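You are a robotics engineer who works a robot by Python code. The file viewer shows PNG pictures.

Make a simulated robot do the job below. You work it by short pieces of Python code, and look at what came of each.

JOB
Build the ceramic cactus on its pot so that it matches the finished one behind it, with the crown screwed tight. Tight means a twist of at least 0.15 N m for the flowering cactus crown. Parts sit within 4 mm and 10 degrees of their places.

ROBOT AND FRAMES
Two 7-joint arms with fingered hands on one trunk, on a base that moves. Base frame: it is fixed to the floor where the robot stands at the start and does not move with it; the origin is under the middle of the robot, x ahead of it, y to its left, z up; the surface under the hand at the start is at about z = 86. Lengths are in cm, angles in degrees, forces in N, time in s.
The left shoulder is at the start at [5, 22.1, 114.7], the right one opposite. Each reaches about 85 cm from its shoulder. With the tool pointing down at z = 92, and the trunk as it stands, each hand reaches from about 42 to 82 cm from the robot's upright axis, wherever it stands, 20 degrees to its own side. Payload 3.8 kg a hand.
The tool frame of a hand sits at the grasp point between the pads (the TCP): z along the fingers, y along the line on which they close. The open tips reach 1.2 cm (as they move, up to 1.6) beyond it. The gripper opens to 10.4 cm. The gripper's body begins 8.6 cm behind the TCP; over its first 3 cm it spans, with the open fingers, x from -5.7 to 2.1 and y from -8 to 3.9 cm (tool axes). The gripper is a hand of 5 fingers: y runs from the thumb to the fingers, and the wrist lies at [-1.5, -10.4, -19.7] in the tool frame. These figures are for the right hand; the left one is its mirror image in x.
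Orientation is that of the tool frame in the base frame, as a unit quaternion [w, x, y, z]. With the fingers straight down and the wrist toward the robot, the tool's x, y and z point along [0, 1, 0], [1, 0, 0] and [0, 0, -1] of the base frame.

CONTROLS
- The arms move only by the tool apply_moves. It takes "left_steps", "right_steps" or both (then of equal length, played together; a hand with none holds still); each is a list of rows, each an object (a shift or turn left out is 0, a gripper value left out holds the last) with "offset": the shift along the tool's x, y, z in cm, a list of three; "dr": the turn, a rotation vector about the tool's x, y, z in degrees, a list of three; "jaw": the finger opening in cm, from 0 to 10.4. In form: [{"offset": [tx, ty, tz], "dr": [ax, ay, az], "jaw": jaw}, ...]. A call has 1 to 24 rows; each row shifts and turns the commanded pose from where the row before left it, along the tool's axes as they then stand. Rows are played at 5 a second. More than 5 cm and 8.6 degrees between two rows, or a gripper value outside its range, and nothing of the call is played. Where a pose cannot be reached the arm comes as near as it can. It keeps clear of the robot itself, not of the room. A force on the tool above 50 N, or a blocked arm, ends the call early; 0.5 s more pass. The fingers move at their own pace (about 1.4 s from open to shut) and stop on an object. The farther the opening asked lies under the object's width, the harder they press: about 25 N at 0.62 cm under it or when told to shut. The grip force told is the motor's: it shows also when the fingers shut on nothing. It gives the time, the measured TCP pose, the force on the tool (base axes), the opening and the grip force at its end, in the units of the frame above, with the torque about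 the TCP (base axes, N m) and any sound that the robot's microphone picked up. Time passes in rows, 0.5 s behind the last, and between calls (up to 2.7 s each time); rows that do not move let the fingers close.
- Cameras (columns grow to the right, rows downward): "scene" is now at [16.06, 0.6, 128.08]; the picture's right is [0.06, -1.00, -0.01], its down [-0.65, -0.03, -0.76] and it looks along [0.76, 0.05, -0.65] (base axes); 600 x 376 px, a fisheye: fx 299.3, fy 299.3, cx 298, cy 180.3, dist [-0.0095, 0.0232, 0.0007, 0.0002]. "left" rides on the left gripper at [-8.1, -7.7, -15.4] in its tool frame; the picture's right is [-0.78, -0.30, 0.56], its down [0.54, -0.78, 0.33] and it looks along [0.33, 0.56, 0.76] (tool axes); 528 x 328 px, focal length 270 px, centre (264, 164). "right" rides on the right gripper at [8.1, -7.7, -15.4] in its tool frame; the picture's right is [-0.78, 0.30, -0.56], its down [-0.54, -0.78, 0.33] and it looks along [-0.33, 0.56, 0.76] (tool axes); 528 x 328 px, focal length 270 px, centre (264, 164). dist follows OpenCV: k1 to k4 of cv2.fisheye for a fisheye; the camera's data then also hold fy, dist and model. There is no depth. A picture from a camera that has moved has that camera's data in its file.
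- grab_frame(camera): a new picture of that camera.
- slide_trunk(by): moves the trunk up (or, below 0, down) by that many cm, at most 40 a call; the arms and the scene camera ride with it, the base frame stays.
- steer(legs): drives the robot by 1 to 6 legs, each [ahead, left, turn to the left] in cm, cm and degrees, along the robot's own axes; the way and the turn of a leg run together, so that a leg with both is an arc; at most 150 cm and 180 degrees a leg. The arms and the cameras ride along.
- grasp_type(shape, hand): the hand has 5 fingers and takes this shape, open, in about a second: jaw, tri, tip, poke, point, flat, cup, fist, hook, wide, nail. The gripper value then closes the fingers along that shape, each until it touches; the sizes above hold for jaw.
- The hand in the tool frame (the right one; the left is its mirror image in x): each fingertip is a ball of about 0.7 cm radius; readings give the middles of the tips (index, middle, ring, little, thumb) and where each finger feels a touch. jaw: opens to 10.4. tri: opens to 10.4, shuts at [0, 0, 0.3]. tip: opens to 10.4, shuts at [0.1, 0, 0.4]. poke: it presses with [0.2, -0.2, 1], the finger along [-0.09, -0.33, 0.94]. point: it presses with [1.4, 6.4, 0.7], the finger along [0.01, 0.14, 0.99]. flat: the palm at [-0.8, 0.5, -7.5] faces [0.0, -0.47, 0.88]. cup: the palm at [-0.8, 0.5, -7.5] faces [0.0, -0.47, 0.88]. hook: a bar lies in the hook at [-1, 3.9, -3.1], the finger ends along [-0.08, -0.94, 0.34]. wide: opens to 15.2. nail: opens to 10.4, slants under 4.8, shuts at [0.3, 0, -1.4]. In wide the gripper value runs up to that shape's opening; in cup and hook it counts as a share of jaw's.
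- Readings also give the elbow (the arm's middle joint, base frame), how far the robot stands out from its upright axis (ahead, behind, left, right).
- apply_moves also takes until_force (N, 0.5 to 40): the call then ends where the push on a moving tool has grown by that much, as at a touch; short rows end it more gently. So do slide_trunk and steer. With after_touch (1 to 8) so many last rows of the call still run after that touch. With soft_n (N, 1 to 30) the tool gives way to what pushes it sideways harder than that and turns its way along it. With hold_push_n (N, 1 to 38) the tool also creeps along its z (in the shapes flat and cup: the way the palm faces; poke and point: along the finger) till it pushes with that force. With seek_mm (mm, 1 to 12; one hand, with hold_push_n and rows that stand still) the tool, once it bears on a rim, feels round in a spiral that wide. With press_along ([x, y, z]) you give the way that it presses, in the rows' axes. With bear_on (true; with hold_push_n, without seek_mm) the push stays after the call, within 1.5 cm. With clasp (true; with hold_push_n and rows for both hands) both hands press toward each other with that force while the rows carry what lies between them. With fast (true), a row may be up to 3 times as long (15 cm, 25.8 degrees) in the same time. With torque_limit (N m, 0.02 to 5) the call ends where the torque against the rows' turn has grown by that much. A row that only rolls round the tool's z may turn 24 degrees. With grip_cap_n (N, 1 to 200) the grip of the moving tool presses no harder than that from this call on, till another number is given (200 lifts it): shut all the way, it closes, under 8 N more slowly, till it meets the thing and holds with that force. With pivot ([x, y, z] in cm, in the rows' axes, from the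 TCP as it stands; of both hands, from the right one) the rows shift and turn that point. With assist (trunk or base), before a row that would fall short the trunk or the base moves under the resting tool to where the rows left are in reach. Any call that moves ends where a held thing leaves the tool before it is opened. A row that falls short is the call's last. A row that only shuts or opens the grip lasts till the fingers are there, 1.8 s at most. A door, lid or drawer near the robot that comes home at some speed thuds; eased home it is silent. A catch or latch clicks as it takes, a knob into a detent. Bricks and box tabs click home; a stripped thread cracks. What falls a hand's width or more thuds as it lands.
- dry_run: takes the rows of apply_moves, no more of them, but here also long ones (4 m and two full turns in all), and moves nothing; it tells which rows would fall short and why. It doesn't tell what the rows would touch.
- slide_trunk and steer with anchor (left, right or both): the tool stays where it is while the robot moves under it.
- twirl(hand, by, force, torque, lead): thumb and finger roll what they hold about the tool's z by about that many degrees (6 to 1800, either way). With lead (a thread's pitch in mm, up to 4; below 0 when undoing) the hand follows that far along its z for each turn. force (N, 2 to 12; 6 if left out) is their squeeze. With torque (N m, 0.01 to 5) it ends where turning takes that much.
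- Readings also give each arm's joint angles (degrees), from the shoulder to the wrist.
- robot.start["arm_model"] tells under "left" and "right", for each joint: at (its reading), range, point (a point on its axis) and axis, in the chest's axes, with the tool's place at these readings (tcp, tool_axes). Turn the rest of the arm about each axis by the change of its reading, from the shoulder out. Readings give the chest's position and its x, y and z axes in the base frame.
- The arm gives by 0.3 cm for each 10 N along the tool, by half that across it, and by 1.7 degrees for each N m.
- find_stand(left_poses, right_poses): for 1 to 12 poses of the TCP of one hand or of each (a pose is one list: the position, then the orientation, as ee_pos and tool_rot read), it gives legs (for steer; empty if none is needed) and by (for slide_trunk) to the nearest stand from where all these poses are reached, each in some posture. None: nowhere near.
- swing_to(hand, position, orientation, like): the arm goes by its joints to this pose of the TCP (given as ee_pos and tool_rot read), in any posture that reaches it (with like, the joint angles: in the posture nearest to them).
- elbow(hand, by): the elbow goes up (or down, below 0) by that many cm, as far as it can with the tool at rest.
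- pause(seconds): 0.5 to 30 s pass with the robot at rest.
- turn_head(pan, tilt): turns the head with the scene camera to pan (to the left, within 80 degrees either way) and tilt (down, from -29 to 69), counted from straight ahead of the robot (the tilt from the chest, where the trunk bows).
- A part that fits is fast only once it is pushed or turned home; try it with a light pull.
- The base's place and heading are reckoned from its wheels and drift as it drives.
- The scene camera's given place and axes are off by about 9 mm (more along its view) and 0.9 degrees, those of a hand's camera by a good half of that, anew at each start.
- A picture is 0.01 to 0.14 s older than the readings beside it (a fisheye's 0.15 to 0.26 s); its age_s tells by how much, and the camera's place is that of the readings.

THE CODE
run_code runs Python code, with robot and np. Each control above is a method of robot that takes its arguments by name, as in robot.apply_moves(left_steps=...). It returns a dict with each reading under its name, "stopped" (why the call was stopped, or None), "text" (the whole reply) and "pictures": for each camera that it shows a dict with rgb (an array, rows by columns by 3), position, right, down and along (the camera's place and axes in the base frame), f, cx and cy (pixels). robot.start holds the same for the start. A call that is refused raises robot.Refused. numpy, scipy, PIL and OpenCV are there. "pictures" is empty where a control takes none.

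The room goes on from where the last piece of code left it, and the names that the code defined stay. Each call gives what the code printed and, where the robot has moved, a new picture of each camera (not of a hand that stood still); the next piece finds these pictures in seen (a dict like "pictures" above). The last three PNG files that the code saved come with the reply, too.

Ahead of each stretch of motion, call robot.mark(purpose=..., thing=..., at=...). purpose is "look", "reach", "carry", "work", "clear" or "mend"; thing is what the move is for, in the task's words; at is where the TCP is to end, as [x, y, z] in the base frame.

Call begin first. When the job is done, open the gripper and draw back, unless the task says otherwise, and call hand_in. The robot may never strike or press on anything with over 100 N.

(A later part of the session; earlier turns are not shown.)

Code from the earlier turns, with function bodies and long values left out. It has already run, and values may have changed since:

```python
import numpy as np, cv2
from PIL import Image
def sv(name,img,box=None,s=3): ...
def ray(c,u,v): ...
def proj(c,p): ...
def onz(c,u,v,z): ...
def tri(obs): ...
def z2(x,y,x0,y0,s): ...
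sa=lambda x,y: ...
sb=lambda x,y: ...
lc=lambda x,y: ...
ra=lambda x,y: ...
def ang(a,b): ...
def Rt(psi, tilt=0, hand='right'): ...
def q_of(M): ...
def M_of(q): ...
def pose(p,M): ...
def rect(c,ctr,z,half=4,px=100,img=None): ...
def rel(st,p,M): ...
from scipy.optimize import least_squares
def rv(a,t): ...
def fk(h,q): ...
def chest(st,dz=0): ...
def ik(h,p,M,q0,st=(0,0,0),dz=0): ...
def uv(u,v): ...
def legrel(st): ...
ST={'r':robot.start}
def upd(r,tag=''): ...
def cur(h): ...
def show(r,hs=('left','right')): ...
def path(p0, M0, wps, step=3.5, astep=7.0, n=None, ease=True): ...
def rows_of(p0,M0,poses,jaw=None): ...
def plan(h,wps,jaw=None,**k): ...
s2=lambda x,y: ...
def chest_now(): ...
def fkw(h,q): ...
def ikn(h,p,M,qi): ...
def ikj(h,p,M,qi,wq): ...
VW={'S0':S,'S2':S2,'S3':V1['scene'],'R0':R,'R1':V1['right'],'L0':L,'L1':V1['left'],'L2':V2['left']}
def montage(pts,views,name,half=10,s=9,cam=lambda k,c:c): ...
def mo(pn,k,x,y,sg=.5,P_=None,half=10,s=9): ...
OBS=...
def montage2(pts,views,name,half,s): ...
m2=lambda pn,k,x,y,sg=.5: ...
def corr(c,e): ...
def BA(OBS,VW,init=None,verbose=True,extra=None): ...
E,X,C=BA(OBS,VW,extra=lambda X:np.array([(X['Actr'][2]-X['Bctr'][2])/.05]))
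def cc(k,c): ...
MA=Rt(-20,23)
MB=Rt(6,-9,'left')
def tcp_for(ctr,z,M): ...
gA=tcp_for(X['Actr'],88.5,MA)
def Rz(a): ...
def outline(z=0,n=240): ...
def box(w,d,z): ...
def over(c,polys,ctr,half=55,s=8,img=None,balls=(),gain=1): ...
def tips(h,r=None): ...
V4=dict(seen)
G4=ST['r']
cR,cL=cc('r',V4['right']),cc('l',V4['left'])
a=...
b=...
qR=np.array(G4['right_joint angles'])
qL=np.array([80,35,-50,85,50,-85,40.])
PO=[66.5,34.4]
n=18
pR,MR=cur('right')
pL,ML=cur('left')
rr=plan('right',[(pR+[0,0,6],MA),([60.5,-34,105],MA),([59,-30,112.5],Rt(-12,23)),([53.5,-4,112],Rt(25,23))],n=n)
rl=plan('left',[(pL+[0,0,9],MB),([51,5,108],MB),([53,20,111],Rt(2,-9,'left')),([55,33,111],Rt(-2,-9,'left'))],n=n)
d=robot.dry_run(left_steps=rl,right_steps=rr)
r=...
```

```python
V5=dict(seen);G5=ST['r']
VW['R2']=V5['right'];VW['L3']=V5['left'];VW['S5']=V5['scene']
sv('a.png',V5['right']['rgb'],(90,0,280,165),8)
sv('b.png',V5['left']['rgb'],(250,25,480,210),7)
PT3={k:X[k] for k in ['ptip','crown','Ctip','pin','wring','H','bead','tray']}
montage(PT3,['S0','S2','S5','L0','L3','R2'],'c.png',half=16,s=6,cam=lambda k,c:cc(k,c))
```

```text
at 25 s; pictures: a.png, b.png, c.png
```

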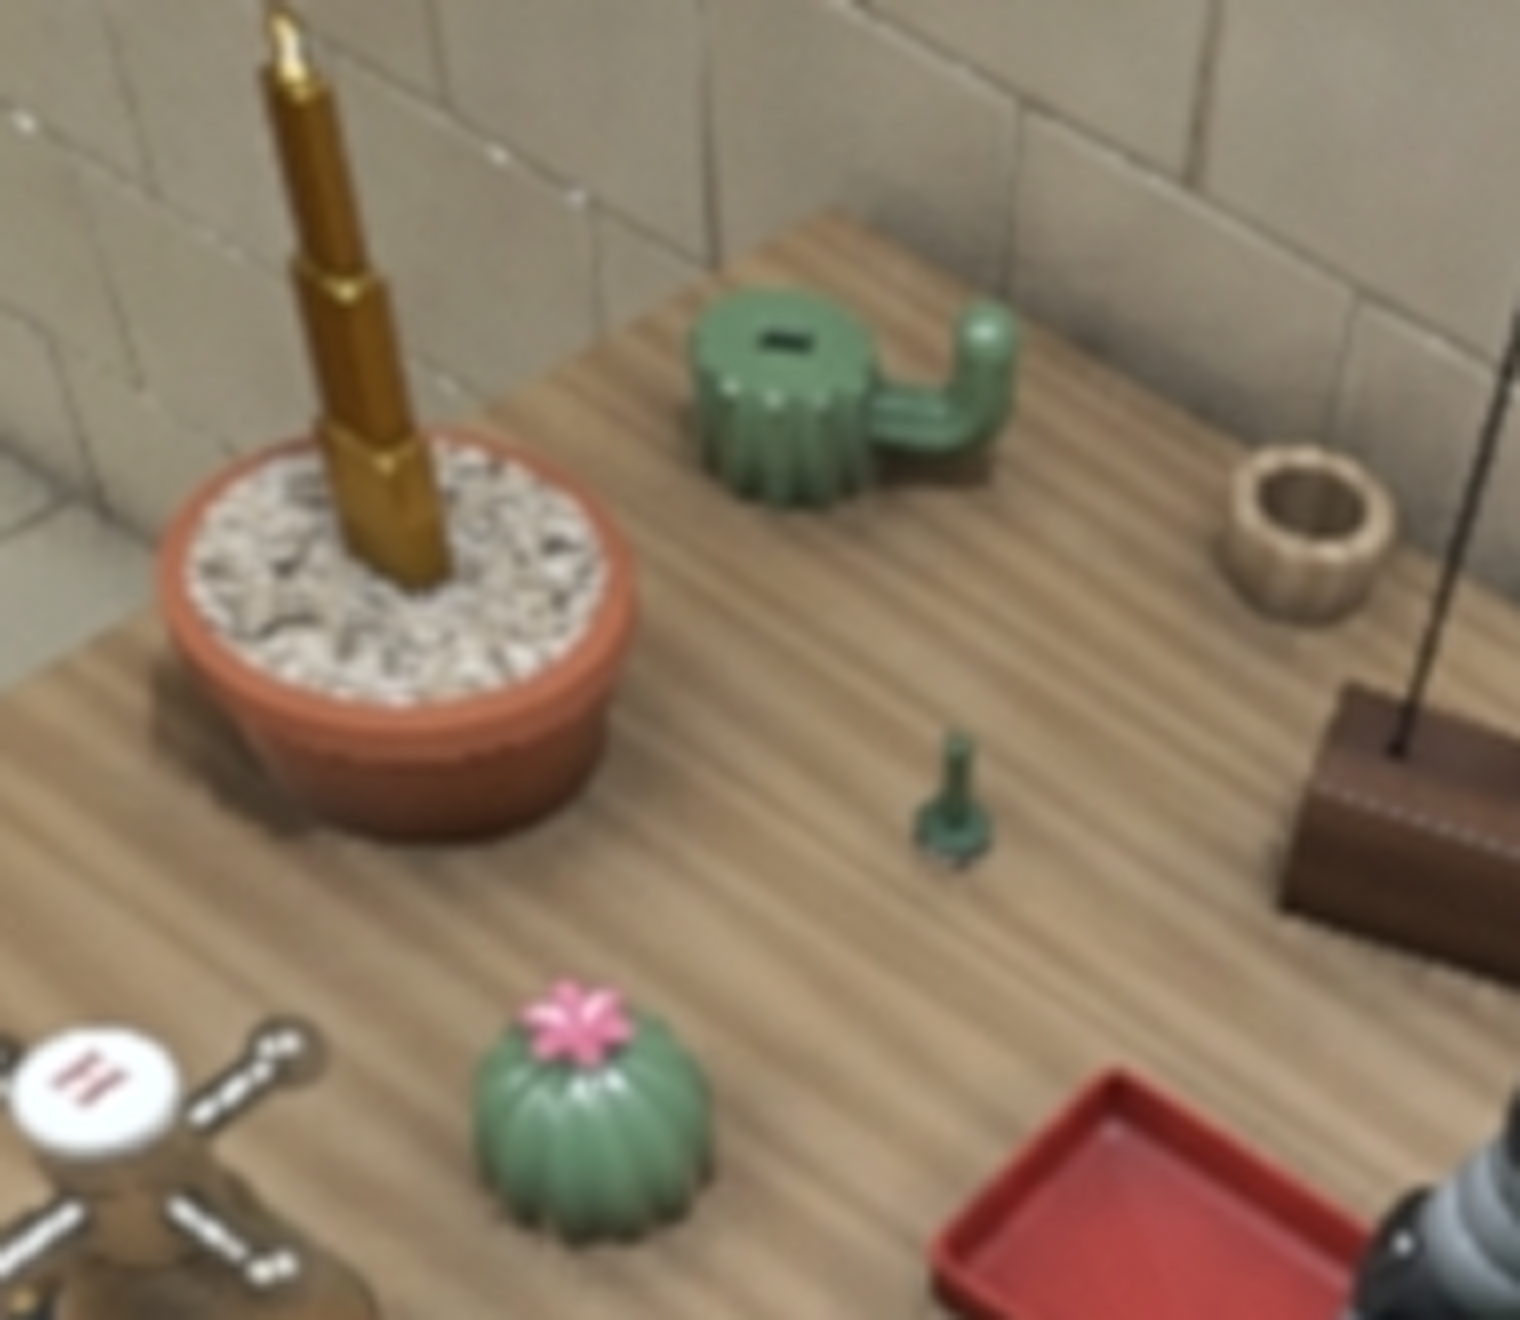

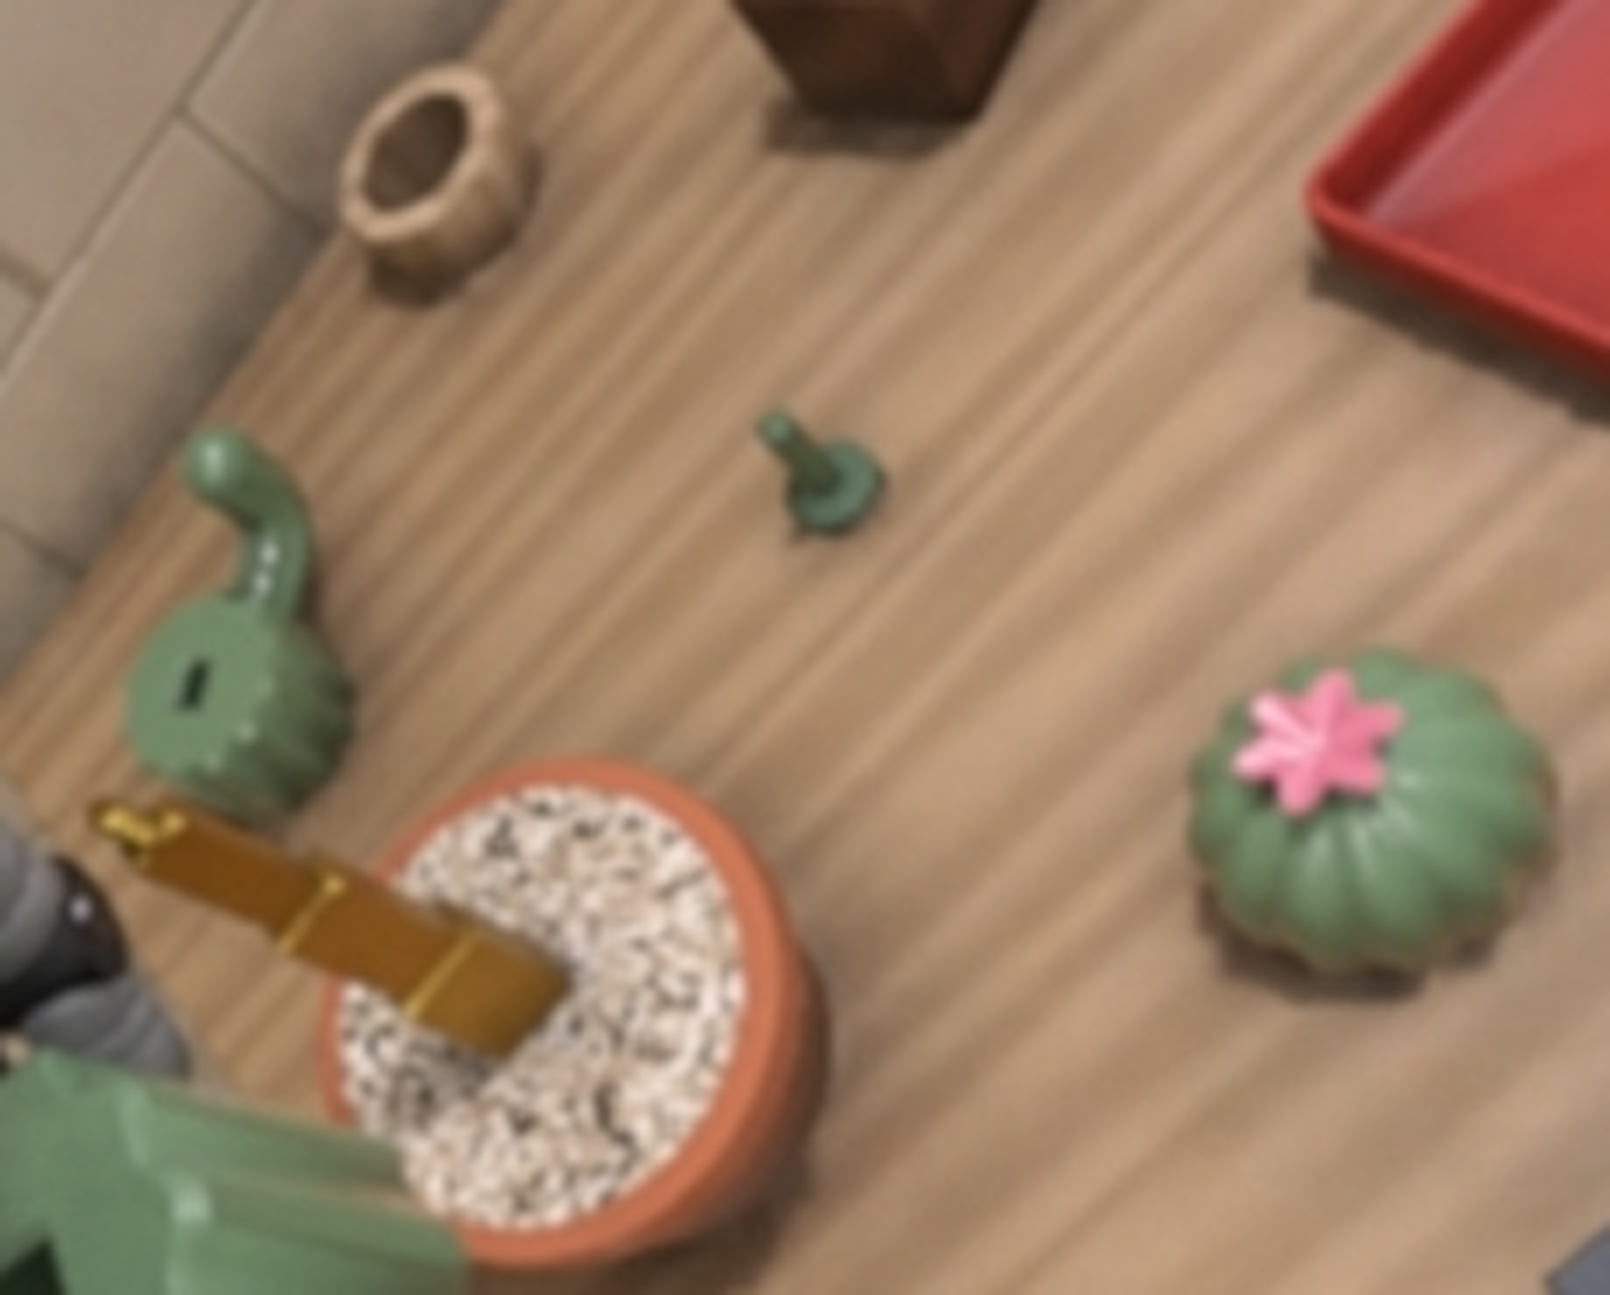

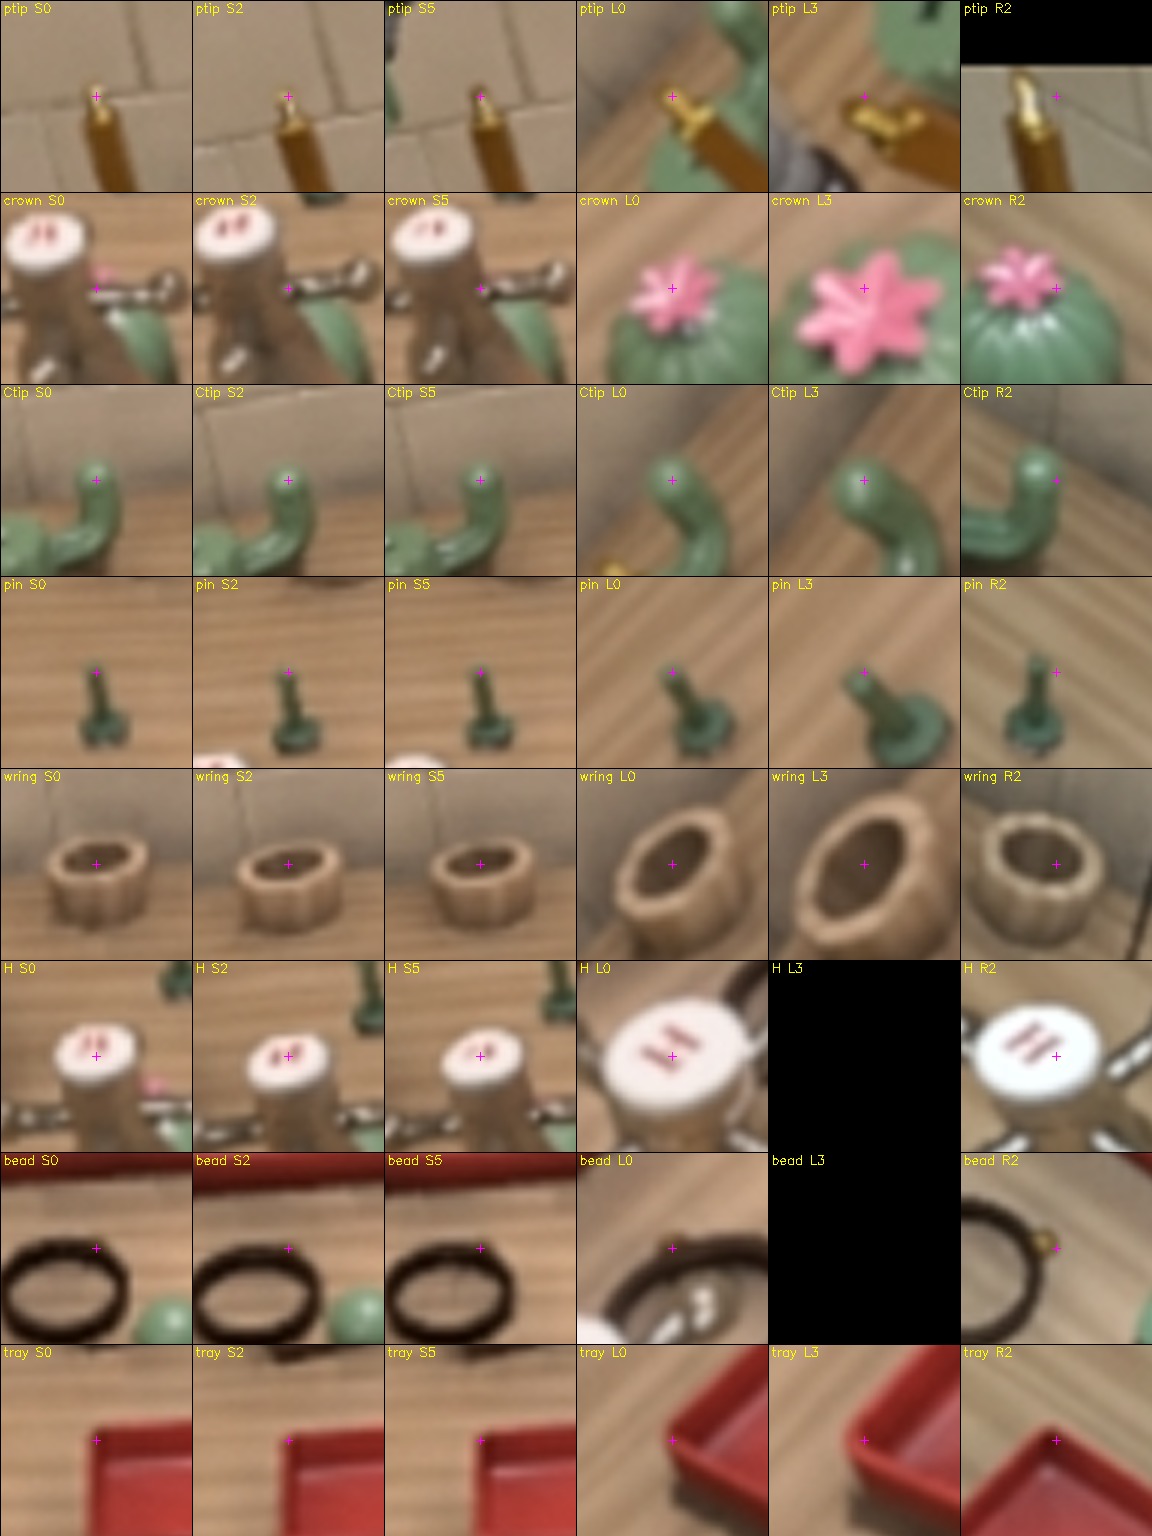

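```python
OBS=[o for o in OBS if not(o[0] in('crown','ptip') and o[1]=='S0')]
def m3(pn,k,x,y,sg=.5):
    u,v=proj(cc(k,VW[k]),PT3[pn])[0];OBS.append((pn,k,u+(x%192+.5)/6-16,v+(y%192+.5)/6-16,sg))
for pn,k,x,y in [('ptip','S0',95,92),('ptip','S2',286,98),('ptip','S5',479,94),('ptip','L3',855,112),('ptip','R2',1022,76),
 ('crown','L3',866,311),('crown','R2',1020,277),('Ctip','S2',288,482),('Ctip','S5',480,479),('Ctip','L3',860,484),('Ctip','R2',1036,471),
 ('pin','S2',287,676),('pin','S5',480,672),('pin','L3',857,682),('pin','R2',1038,660),('wring','S2',290,863),('wring','S5',482,860),('wring','L3',861,869),('wring','R2',1042,860),
 ('H','S5',482,1056),('H','R2',1038,1050),('bead','R2',1045,1243),('tray','S5',481,1438),('tray','L3',853,1440),('tray','R2',1052,1434)]: m3(pn,k,x,y,.6)
r2=lambda x,y:z2(x,y,90,0,8); l3=lambda x,y:z2(x,y,250,25,7)
OBS+=[('Cctr','R2',*r2(785,341),.4),('Cctr','L3',*l3(196,686),.4),('pbase_fr','R2',*r2(416,593),.7),('pbase_fr','L3',*l3(568,988),.7),
      ('p1_fr','R2',*r2(386,468),.5),('p1_fr','L3',*l3(472,938),.5),('p2_fr','R2',*r2(345,292),.5),('p2_fr','L3',*l3(336,886),.5),('p3_fr','R2',*r2(305,92),.5),('p3_fr','L3',*l3(176,824),.5)]
E,X,C=BA(OBS,VW,extra=lambda X:np.array([(X['Actr'][2]-X['Bctr'][2])/.05,(X['Cctr'][2]-X['Bctr'][2])/.05]))
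print(ang(X['Cctr'][:2],X['Ctip'][:2]))
```

```text
S [ 0.42 -0.09 -1.04 -0.78 -0.16 -1.13] [0.2  0.19 0.21 0.21 0.19 0.18]
L [-0.06  0.26  0.5   0.04 -0.08  0.45] [0.16 0.17 0.2  0.18 0.18 0.15]
R [ 0.32  0.07 -0.43  0.07 -0.18 -0.01] [0.15 0.17 0.2  0.15 0.19 0.16]
Actr [ 60.76 -33.55  89.68] [0.18 0.15 0.2 ]
Bctr [50.59 -0.85 89.69] [0.18 0.13 0.2 ]
Btip [49.94  4.67 93.47] [0.2  0.14 0.22]
Cctr [80.5  38.38 89.69] [0.3  0.23 0.2 ]
Ctip [84.3  34.25 91.17] [0.36 0.23 0.29]
H [ 51.11  17.46 100.72] [0.17 0.14 0.19]
bead [61.16  8.78 86.41] [0.19 0.15 0.23]
card [ 70.64 -11.31  86.16] [0.25 0.14 0.27]
crown [61.01 21.11 91.13] [0.2  0.16 0.25]
five [ 77.16 -11.71  96.99] [0.23 0.15 0.21]
mfl [ 57.88 -20.95 108.41] [0.19 0.19 0.23]
mtip [ 58.98 -26.38 104.41] [0.18 0.14 0.2 ]
p1_fr [65.75 33.53 94.9 ] [0.24 0.2  0.27]
p2_fr [65.74 33.73 99.06] [0.23 0.19 0.25]
p3_fr [ 65.89  34.01 103.03] [0.23 0.19 0.24]
pbase_fr [65.78 33.61 91.19] [0.27 0.23 0.34]
pin [74.31 23.94 89.39] [0.26 0.18 0.26]
ptip [ 65.98  34.42 104.23] [0.22 0.17 0.21]
salt [77.09 -3.52 99.09] [0.31 0.15 0.27]
six [ 79.08 -21.65  96.96] [0.25 0.16 0.22]
tray [71.02 14.53 87.84] [0.22 0.16 0.23]
wring [89.82 25.99 88.61] [0.38 0.21 0.3 ]
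rms 0.4012342588306162 []
(np.float64(-47.4), np.float64(5.61))
at 25 s; pictures: none, as the robot has not moved
```

```python
robot.mark(purpose='carry',thing='plain bottom segment and long-arm segment to the pot',at=[66,22.5,112])
r=upd(robot.steer(legs=[[14.2,9.4,16.7]]),'drive');show(r)
r=upd(robot.turn_head(pan=8,tilt=30),'head');show(r,())
```

```text
t 27.4 stopped None base [12.61, 11.1, 16.6] chest [13.51, 11.62, 116.14]
  left {'ee_pos': [56.04, 58.8, 110.75], 'tool_rot': [-0.063, 0.611, 0.788, 0.046], 'force': [-1.0, 0.9, -1.4], 'torque': [-0.06, -0.04, -0.03], 'width': 4.07, 'grasp_force': 18.0, 'shape': 'tri', 'fingertips': [[-0.9, 2.65, 0.46], [0.85, 2.62, 0.38], [2.52, -0.41, -6.59], [3.71, -0.5, -7.13], [-0.08, -3.49, 0.29]], 'touch': [[-0.84, 2.05, 0.4], [0.78, 2.26, 0.39], None, None, [-0.06, -2.91, 0.34]], 'joint angles': [105.1, 66.8, -74.3, 102.0, 71.5, -84.2, 28.1], 'elbow': [16.66, 62.26, 118.09]}
  right {'ee_pos': [64.97, 22.9, 112.13], 'tool_rot': [-0.183, 0.401, 0.894, 0.084], 'force': [-0.2, -0.1, -1.7], 'torque': [-0.02, -0.01, -0.04], 'width': 4.1, 'grasp_force': 17.5, 'shape': 'tri', 'fingertips': [[0.78, 2.43, 0.38], [-0.93, 2.65, 0.44], [-2.48, -0.46, -6.47], [-3.68, -0.52, -7.01], [-0.06, -3.44, 0.31]], 'touch': [[0.73, 2.11, 0.26], [-0.93, 2.2, 0.37], None, None, [0.02, -2.93, 0.32]], 'joint angles': [92.0, 40.3, -59.5, 97.3, -93.4, 74.4, -141.8], 'elbow': [51.33, -17.72, 114.91]}
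  ['stops so far: 1']
t 28.5 stopped None base [12.59, 11.07, 16.6] chest [13.33, 11.51, 116.05]
  ['stops so far: 1']
at 29 s; pictures: scene, right, left
```

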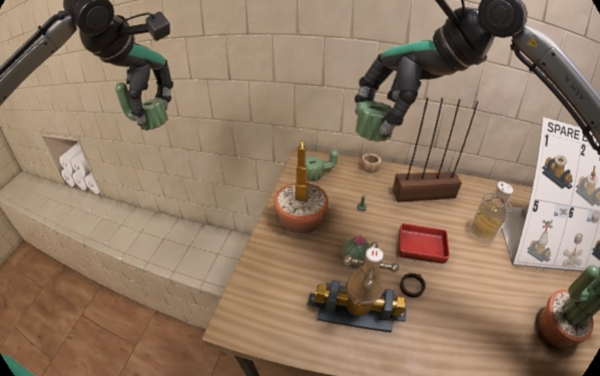

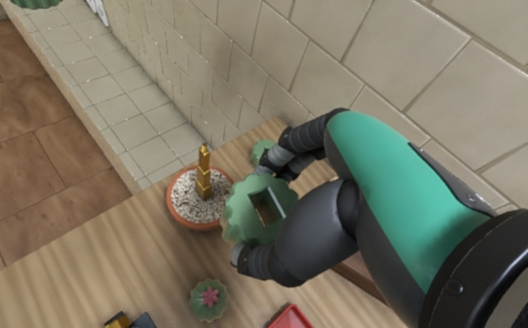

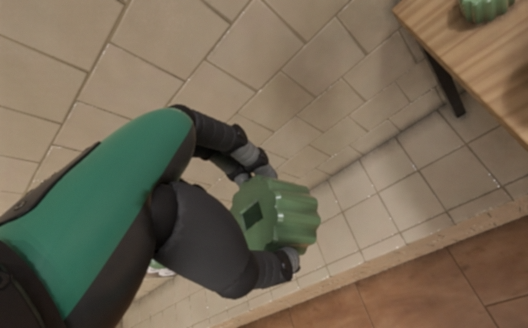

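```python
V6=dict(seen);G6=ST['r']
def avgframe(cam,n=6):
    fr=[robot.grab_frame(camera=cam)['pictures'][cam] for i in range(n)]
    c=dict(fr[-1]);c['rgb']=np.mean([f['rgb'] for f in fr],0).astype(np.float32);return c
R3=avgframe('right');S6=avgframe('scene')
print(R3['position'],V6['right']['position'])
def postpoly(x,y,yaw,dims=((2.15,1.35),(1.7,1.1),(1.2,.7)),zs=(91.3,95.1,99.1,103.05),zt=104.4):
    out=[]
    T=lambda P_:np.array(P_)@Rz(yaw).T+[x,y,0]
    for i,(w,d) in enumerate(dims):
        out.append(T(box(w,d,zs[i+1])))
        if i==0: out.append(T(box(w,d,zs[0])))
        for c_ in box(w,d,0)[:4]: out.append(T([[c_[0],c_[1],zs[i]],[c_[0],c_[1],zs[i+1]]]))
    out.append(T([[0,0,zs[3]],[0,0,zt]]))
    return out
def circ(x,y,z,r,n=60): t=np.linspace(0,2*np.pi,n+1);return np.stack([x+r*np.cos(t),y+r*np.sin(t),np.full(n+1,z)],1)
pp=postpoly(66.2,34.6,99.6)+[circ(66.2,34.6,91.3,4.5)]
ims=[over(C['R2'],pp,(66.2,34.6,97),half=50,s=7),over(C['L3'],pp,(66.2,34.6,97),half=50,s=7),over(cc('r',R3),pp,(66.2,34.6,97),half=50,s=7),over(cc('s',S6),pp,(66.2,34.6,97),half=50,s=7)]
Image.fromarray(np.vstack([np.hstack(ims[:2]),np.hstack(ims[2:])])).save('a.png')
sv('b.png',R3['rgb'].astype(np.uint8),(160,130,310,260),9)
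```

```text
[ 58.08  18.81 129.4 ] [ 58.08  18.81 129.4 ]
at 29 s; pictures: a.png, b.png
```

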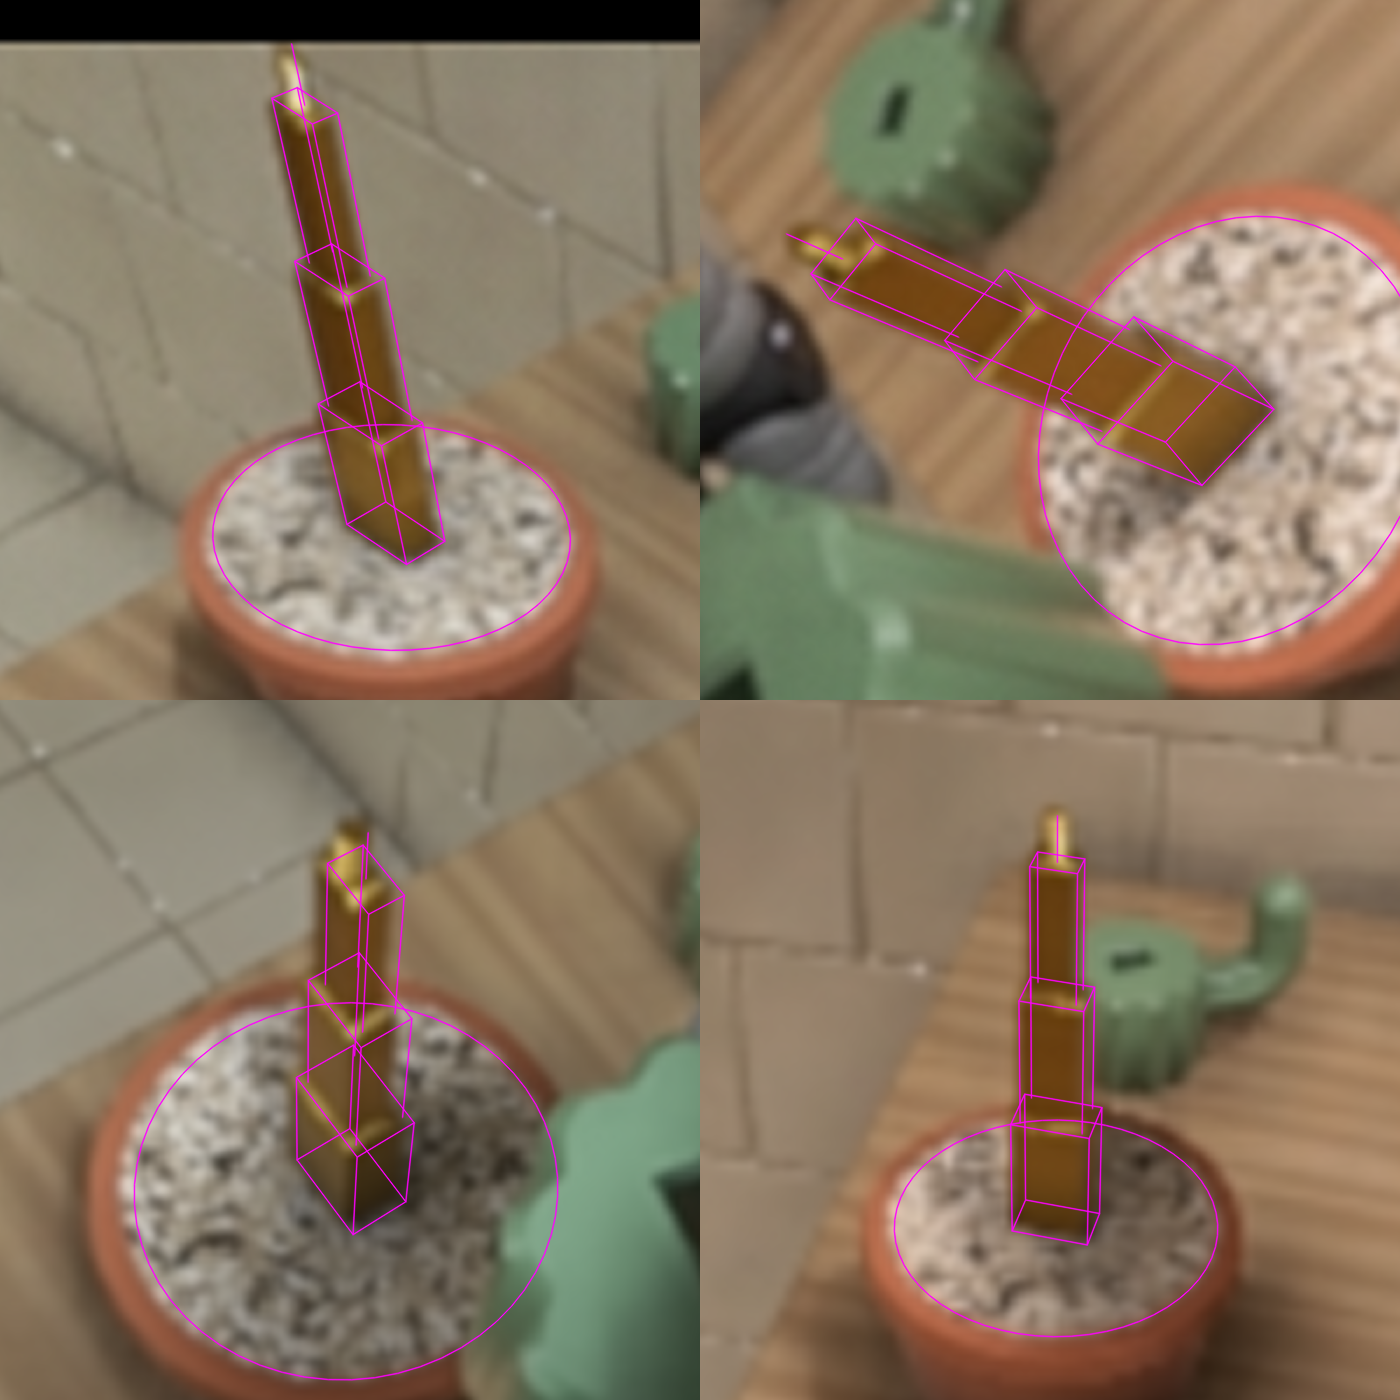

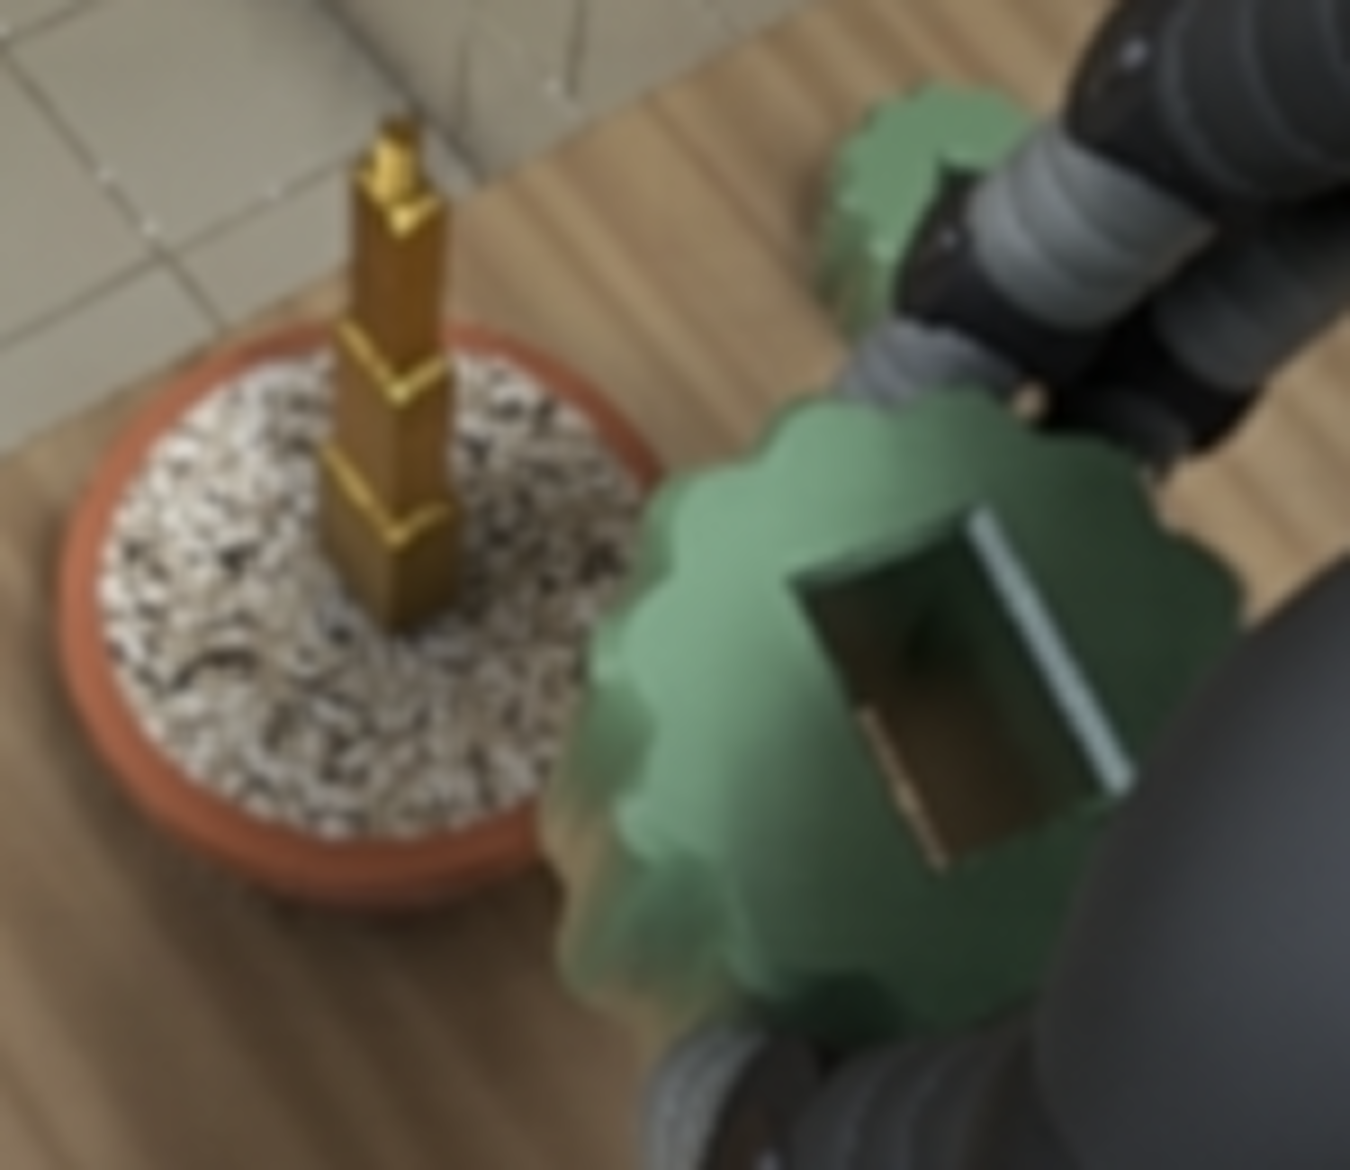

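```python
from scipy.ndimage import map_coordinates,gaussian_filter
def edge_find(img,uv,nrm,rng=2.5):
    s=np.arange(-rng-1,rng+1.01,.25)
    xy=uv[:,None,:]+s[None,:,None]*nrm[:,None,:]
    prof=np.stack([map_coordinates(img[...,k].astype(float),[xy[...,1],xy[...,0]],order=3,mode='nearest') for k in range(3)],-1)
    g=np.linalg.norm(prof[:,4:]-prof[:,:-4],axis=-1); sc=s[2:-2]
    g=gaussian_filter(g,(0,1))
    gw=g*np.exp(-.5*(sc/(rng*1.2))**2)
    i=np.clip(gw.argmax(1),1,len(sc)-2);k=np.arange(len(i))
    for _ in range(3):
        i=np.clip(i+np.where(g[k,i+1]>g[k,i],1,np.where(g[k,i-1]>g[k,i],-1,0)),1,len(sc)-2)
    a,b,c_=g[k,i-1],g[k,i],g[k,i+1]
    off=np.clip(.5*(a-c_)/np.minimum(a-2*b+c_,-1e-6),-1,1)*.25
    ok=(b>=a)&(b>=c_)&(np.abs(sc[i])<rng)
    return sc[i]+off,b*ok
def efit(model,x0,sig,iters=4,rngs=(3,2.5,2,1.5),minc=8,verbose=True):
    # model(x)-> list of (cam, pts, tangents, mask or None)
    x0=np.array(x0,float);x=x0.copy();sig=np.array(sig,float)
    for it in range(iters):
        T=[]
        for c,p,t,mk in model(x,x):
            uv=proj(c,p);d=proj(c,p+.01*t)-uv;d/=np.linalg.norm(d,axis=1)[:,None]+1e-12;n=np.stack([-d[:,1],d[:,0]],1)
            s,g=edge_find(c['rgb'],uv,n,rngs[min(it,len(rngs)-1)])
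            w=np.clip((g-minc)/20,0,1)**.5
            H,W=c['rgb'].shape[:2];w*=(uv[:,0]>3)&(uv[:,0]<W-4)&(uv[:,1]>3)&(uv[:,1]<H-4)
            if mk is not None: w*=mk(uv)
            T.append((uv+s[:,None]*n,n,w))
        xr=x.copy()
        def f(y):
            return np.concatenate([w*((proj(c,p)-q)*n).sum(1)/.4 for (c,p,_,_),(q,n,w) in zip(model(y,xr),T)]+[(y-x0)/sig])
        s=least_squares(f,x,loss='cauchy',f_scale=1.0);x=s.x
    efit.T=T;efit.sd=np.sqrt(np.diag(np.linalg.inv(s.jac.T@s.jac)))
    if verbose: print('fit',x.round(2),'sd',efit.sd.round(2),'n',[int((t[2]>.3).sum()) for t in T],'med',np.median(np.abs(s.fun[s.fun!=0])).round(2))
    return x
def seg(a,b,n): a,b=np.array(a,float),np.array(b,float);t=np.linspace(.15,.85,n)[:,None];return a+(b-a)*t,np.tile((b-a)/np.linalg.norm(b-a),(n,1))
def post_edges(c,x,y,yaw,dims,zs,ref,steps=(0,1,2),n=8,rim=None,near=True):
    Ps,Ts=[],[]
    for i in steps:
        cs=box(*dims[i],0)[:4]@Rz(yaw).T+[x,y,0]
        cr=box(*dims[i],0)[:4]@Rz(ref[2]).T
        v=np.array([ref[0],ref[1]])-c['position'][:2];v/=np.linalg.norm(v)
        lat=cr[:,0]*-v[1]+cr[:,1]*v[0];dep=cr[:,:2]@v
        ks={lat.argmin(),lat.argmax()}
        if near and min(abs(lat[dep.argmin()]-lat.min()),abs(lat[dep.argmin()]-lat.max()))>.45: ks.add(dep.argmin())
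        for k in sorted(ks):
            p,t=seg(cs[k]+[0,0,zs[i]],cs[k]+[0,0,zs[i+1]-.2],n);Ps.append(p);Ts.append(t)
    return np.vstack(Ps),np.vstack(Ts)
def circ_edges(x,y,z,r,n=70,a0=0,a1=360):
    t=np.radians(np.linspace(a0,a1,n,endpoint=False));return np.stack([x+r*np.cos(t),y+r*np.sin(t),np.full(n,z)],1),np.stack([-np.sin(t),np.cos(t),0*t],1)
def polymask(poly,inside=False):
    poly=np.array(poly,np.float32)
    return lambda uv:np.array([(cv2.pointPolygonTest(poly,(float(u),float(v)),False)>0)==inside for u,v in uv],float)
ZS=[91.3,95.1,99.1,103.05]
def mod(x,xr):
    dims=x[3:9].reshape(3,2);o=[]
    for k in('R2','L3','L0'):
        o.append((C[k],*post_edges(C[k],x[0],x[1],x[2],dims,ZS,xr),None))
        o.append((C[k],*circ_edges(x[0],x[1],x[9],x[10]),polymask([(250,165),(305,185),(320,215),(250,215)]) if k=='L3' else None))
    return o
xp=efit(mod,[66.15,34.6,99.6,2,1.2,1.55,.95,1.15,.7,91.3,4.55],[1,1,10,.5,.5,.5,.5,.5,.5,1,1])
DIMS=xp[3:9].reshape(3,2);ZG,RG=xp[9:11]
cR3=cc('r',R3);cS6=cc('s',S6)
occ=polymask([(215,235),(222,200),(232,178),(300,160),(300,260),(230,260)])
def mod(x,xr): return [(cR3,*post_edges(cR3,x[0],x[1],x[2],DIMS,np.array(ZS)+x[3],xr),None),(cR3,*circ_edges(x[0],x[1],ZG+x[3],RG),occ)]
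xq=efit(mod,[66.2,34.8,99.6,0],[1,1,10,.2])
def mod(x,xr): return [(cS6,*post_edges(cS6,x[0],x[1],xq[2],DIMS,ZS,[xr[0],xr[1],xq[2]]),None),(cS6,*circ_edges(x[0],x[1],ZG,RG),None)]
xs=efit(mod,[66.2,34.7],[1,1])
pp=postpoly(*xp[:3],dims=DIMS)+[circ(xp[0],xp[1],ZG,RG)];pq=postpoly(*xq[:3],dims=DIMS,zs=np.array(ZS)+xq[3])+[circ(xq[0],xq[1],ZG+xq[3],RG)]
ims=[over(C['R2'],pp,(66.2,34.6,97),half=50,s=7),over(C['L3'],pp,(66.2,34.6,97),half=50,s=7),over(cR3,pq,(66.2,34.6,97),half=50,s=7),over(cS6,pq,(66.2,34.6,97),half=50,s=7)]
Image.fromarray(np.vstack([np.hstack(ims[:2]),np.hstack(ims[2:])])).save('a.png')
```

```text
Traceback (most recent call last):
  File "code26", line 61, in <module>
    xp=efit(mod,[66.15,34.6,99.6,2,1.2,1.55,.95,1.15,.7,91.3,4.55],[1,1,10,.5,.5,.5,.5,.5,.5,1,1])
  File "code26", line 32, in efit
    s=least_squares(f,x,loss='cauchy',f_scale=1.0);x=s.x
  File "code26", line 31, in f
    return np.concatenate([w*((proj(c,p)-q)*n).sum(1)/.4 for (c,p,_,_),(q,n,w) in zip(model(y,xr),T)]+[(y-x0)/sig])
                               ~~~~~~~~~^~
ValueError: operands could not be broadcast together with shapes (64,2) (72,2)
at 29 s; pictures: none, as the robot has not moved
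```

```python
NOM=((2,1.2),(1.55,.95),(1.15,.7))
def post_edges(c,x,y,yaw,dims,zs,ref,steps=(0,1,2),n=8,near=True):
    Ps,Ts=[],[]
    for i in steps:
        cs=box(*dims[i],0)[:4]@Rz(yaw).T+[x,y,0]
        cr=box(*NOM[i],0)[:4]@Rz(ref[2]).T
        v=np.array([ref[0],ref[1]])-c['position'][:2];v/=np.linalg.norm(v)
        lat=cr[:,0]*-v[1]+cr[:,1]*v[0];dep=cr[:,:2]@v
        ks={lat.argmin(),lat.argmax()}
        if near and min(abs(lat[dep.argmin()]-lat.min()),abs(lat[dep.argmin()]-lat.max()))>.45: ks.add(dep.argmin())
        for k in sorted(ks):
            p,t=seg(cs[k]+[0,0,zs[i]],cs[k]+[0,0,zs[i+1]-.2],n);Ps.append(p);Ts.append(t)
    return np.vstack(Ps),np.vstack(Ts)
def mod(x,xr):
    dims=x[3:9].reshape(3,2);o=[]
    for k in('R2','L3','L0'):
        o.append((C[k],*post_edges(C[k],x[0],x[1],x[2],dims,ZS,xr),None))
        o.append((C[k],*circ_edges(x[0],x[1],x[9],x[10]),polymask([(250,165),(305,185),(320,215),(250,215)]) if k=='L3' else None))
    return o
xp=efit(mod,[66.15,34.6,99.6,2,1.2,1.55,.95,1.15,.7,91.3,4.55],[1,1,10,.5,.5,.5,.5,.5,.5,1,1])
DIMS=xp[3:9].reshape(3,2);ZG,RG=xp[9:11]
cR3=cc('r',R3);cS6=cc('s',S6)
occ=polymask([(215,235),(222,200),(232,178),(300,160),(300,260),(230,260)])
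def mod(x,xr): return [(cR3,*post_edges(cR3,x[0],x[1],x[2],DIMS,np.array(ZS)+x[3],xr),None),(cR3,*circ_edges(x[0],x[1],ZG+x[3],RG),occ)]
xq=efit(mod,[66.2,34.8,99.6,0],[1,1,10,.2])
def mod(x,xr): return [(cS6,*post_edges(cS6,x[0],x[1],xq[2],DIMS,ZS,[xr[0],xr[1],xq[2]]),None),(cS6,*circ_edges(x[0],x[1],ZG,RG),None)]
xs=efit(mod,[66.2,34.7],[1,1])
pp=postpoly(*xp[:3],dims=DIMS)+[circ(xp[0],xp[1],ZG,RG)];pq=postpoly(*xq[:3],dims=DIMS,zs=np.array(ZS)+xq[3])+[circ(xq[0],xq[1],ZG+xq[3],RG)]
ims=[over(C['R2'],pp,(66.2,34.6,97),half=50,s=7),over(C['L3'],pp,(66.2,34.6,97),half=50,s=7),over(cR3,pq,(66.2,34.6,97),half=50,s=7),over(cS6,pq,(66.2,34.6,97),half=50,s=7)]
Image.fromarray(np.vstack([np.hstack(ims[:2]),np.hstack(ims[2:])])).save('a.png')
```

```text
fit [66.05 34.51 98.68  2.08  1.37  1.58  1.1   1.08  0.79 91.32  4.62] sd [0.01 0.01 1.2  0.05 0.07 0.03 0.05 0.03 0.04 0.02 0.01] n [64, 64, 48, 56, 43, 65] med 0.35
fit [ 66.09  34.82 100.55  -0.11] sd [0.02 0.05 0.94 0.11] n [59, 47] med 0.3
fit [66.2 34.7] sd [0.03 0.02] n [45, 60] med 0.44
at 29 s; pictures: a.png
```

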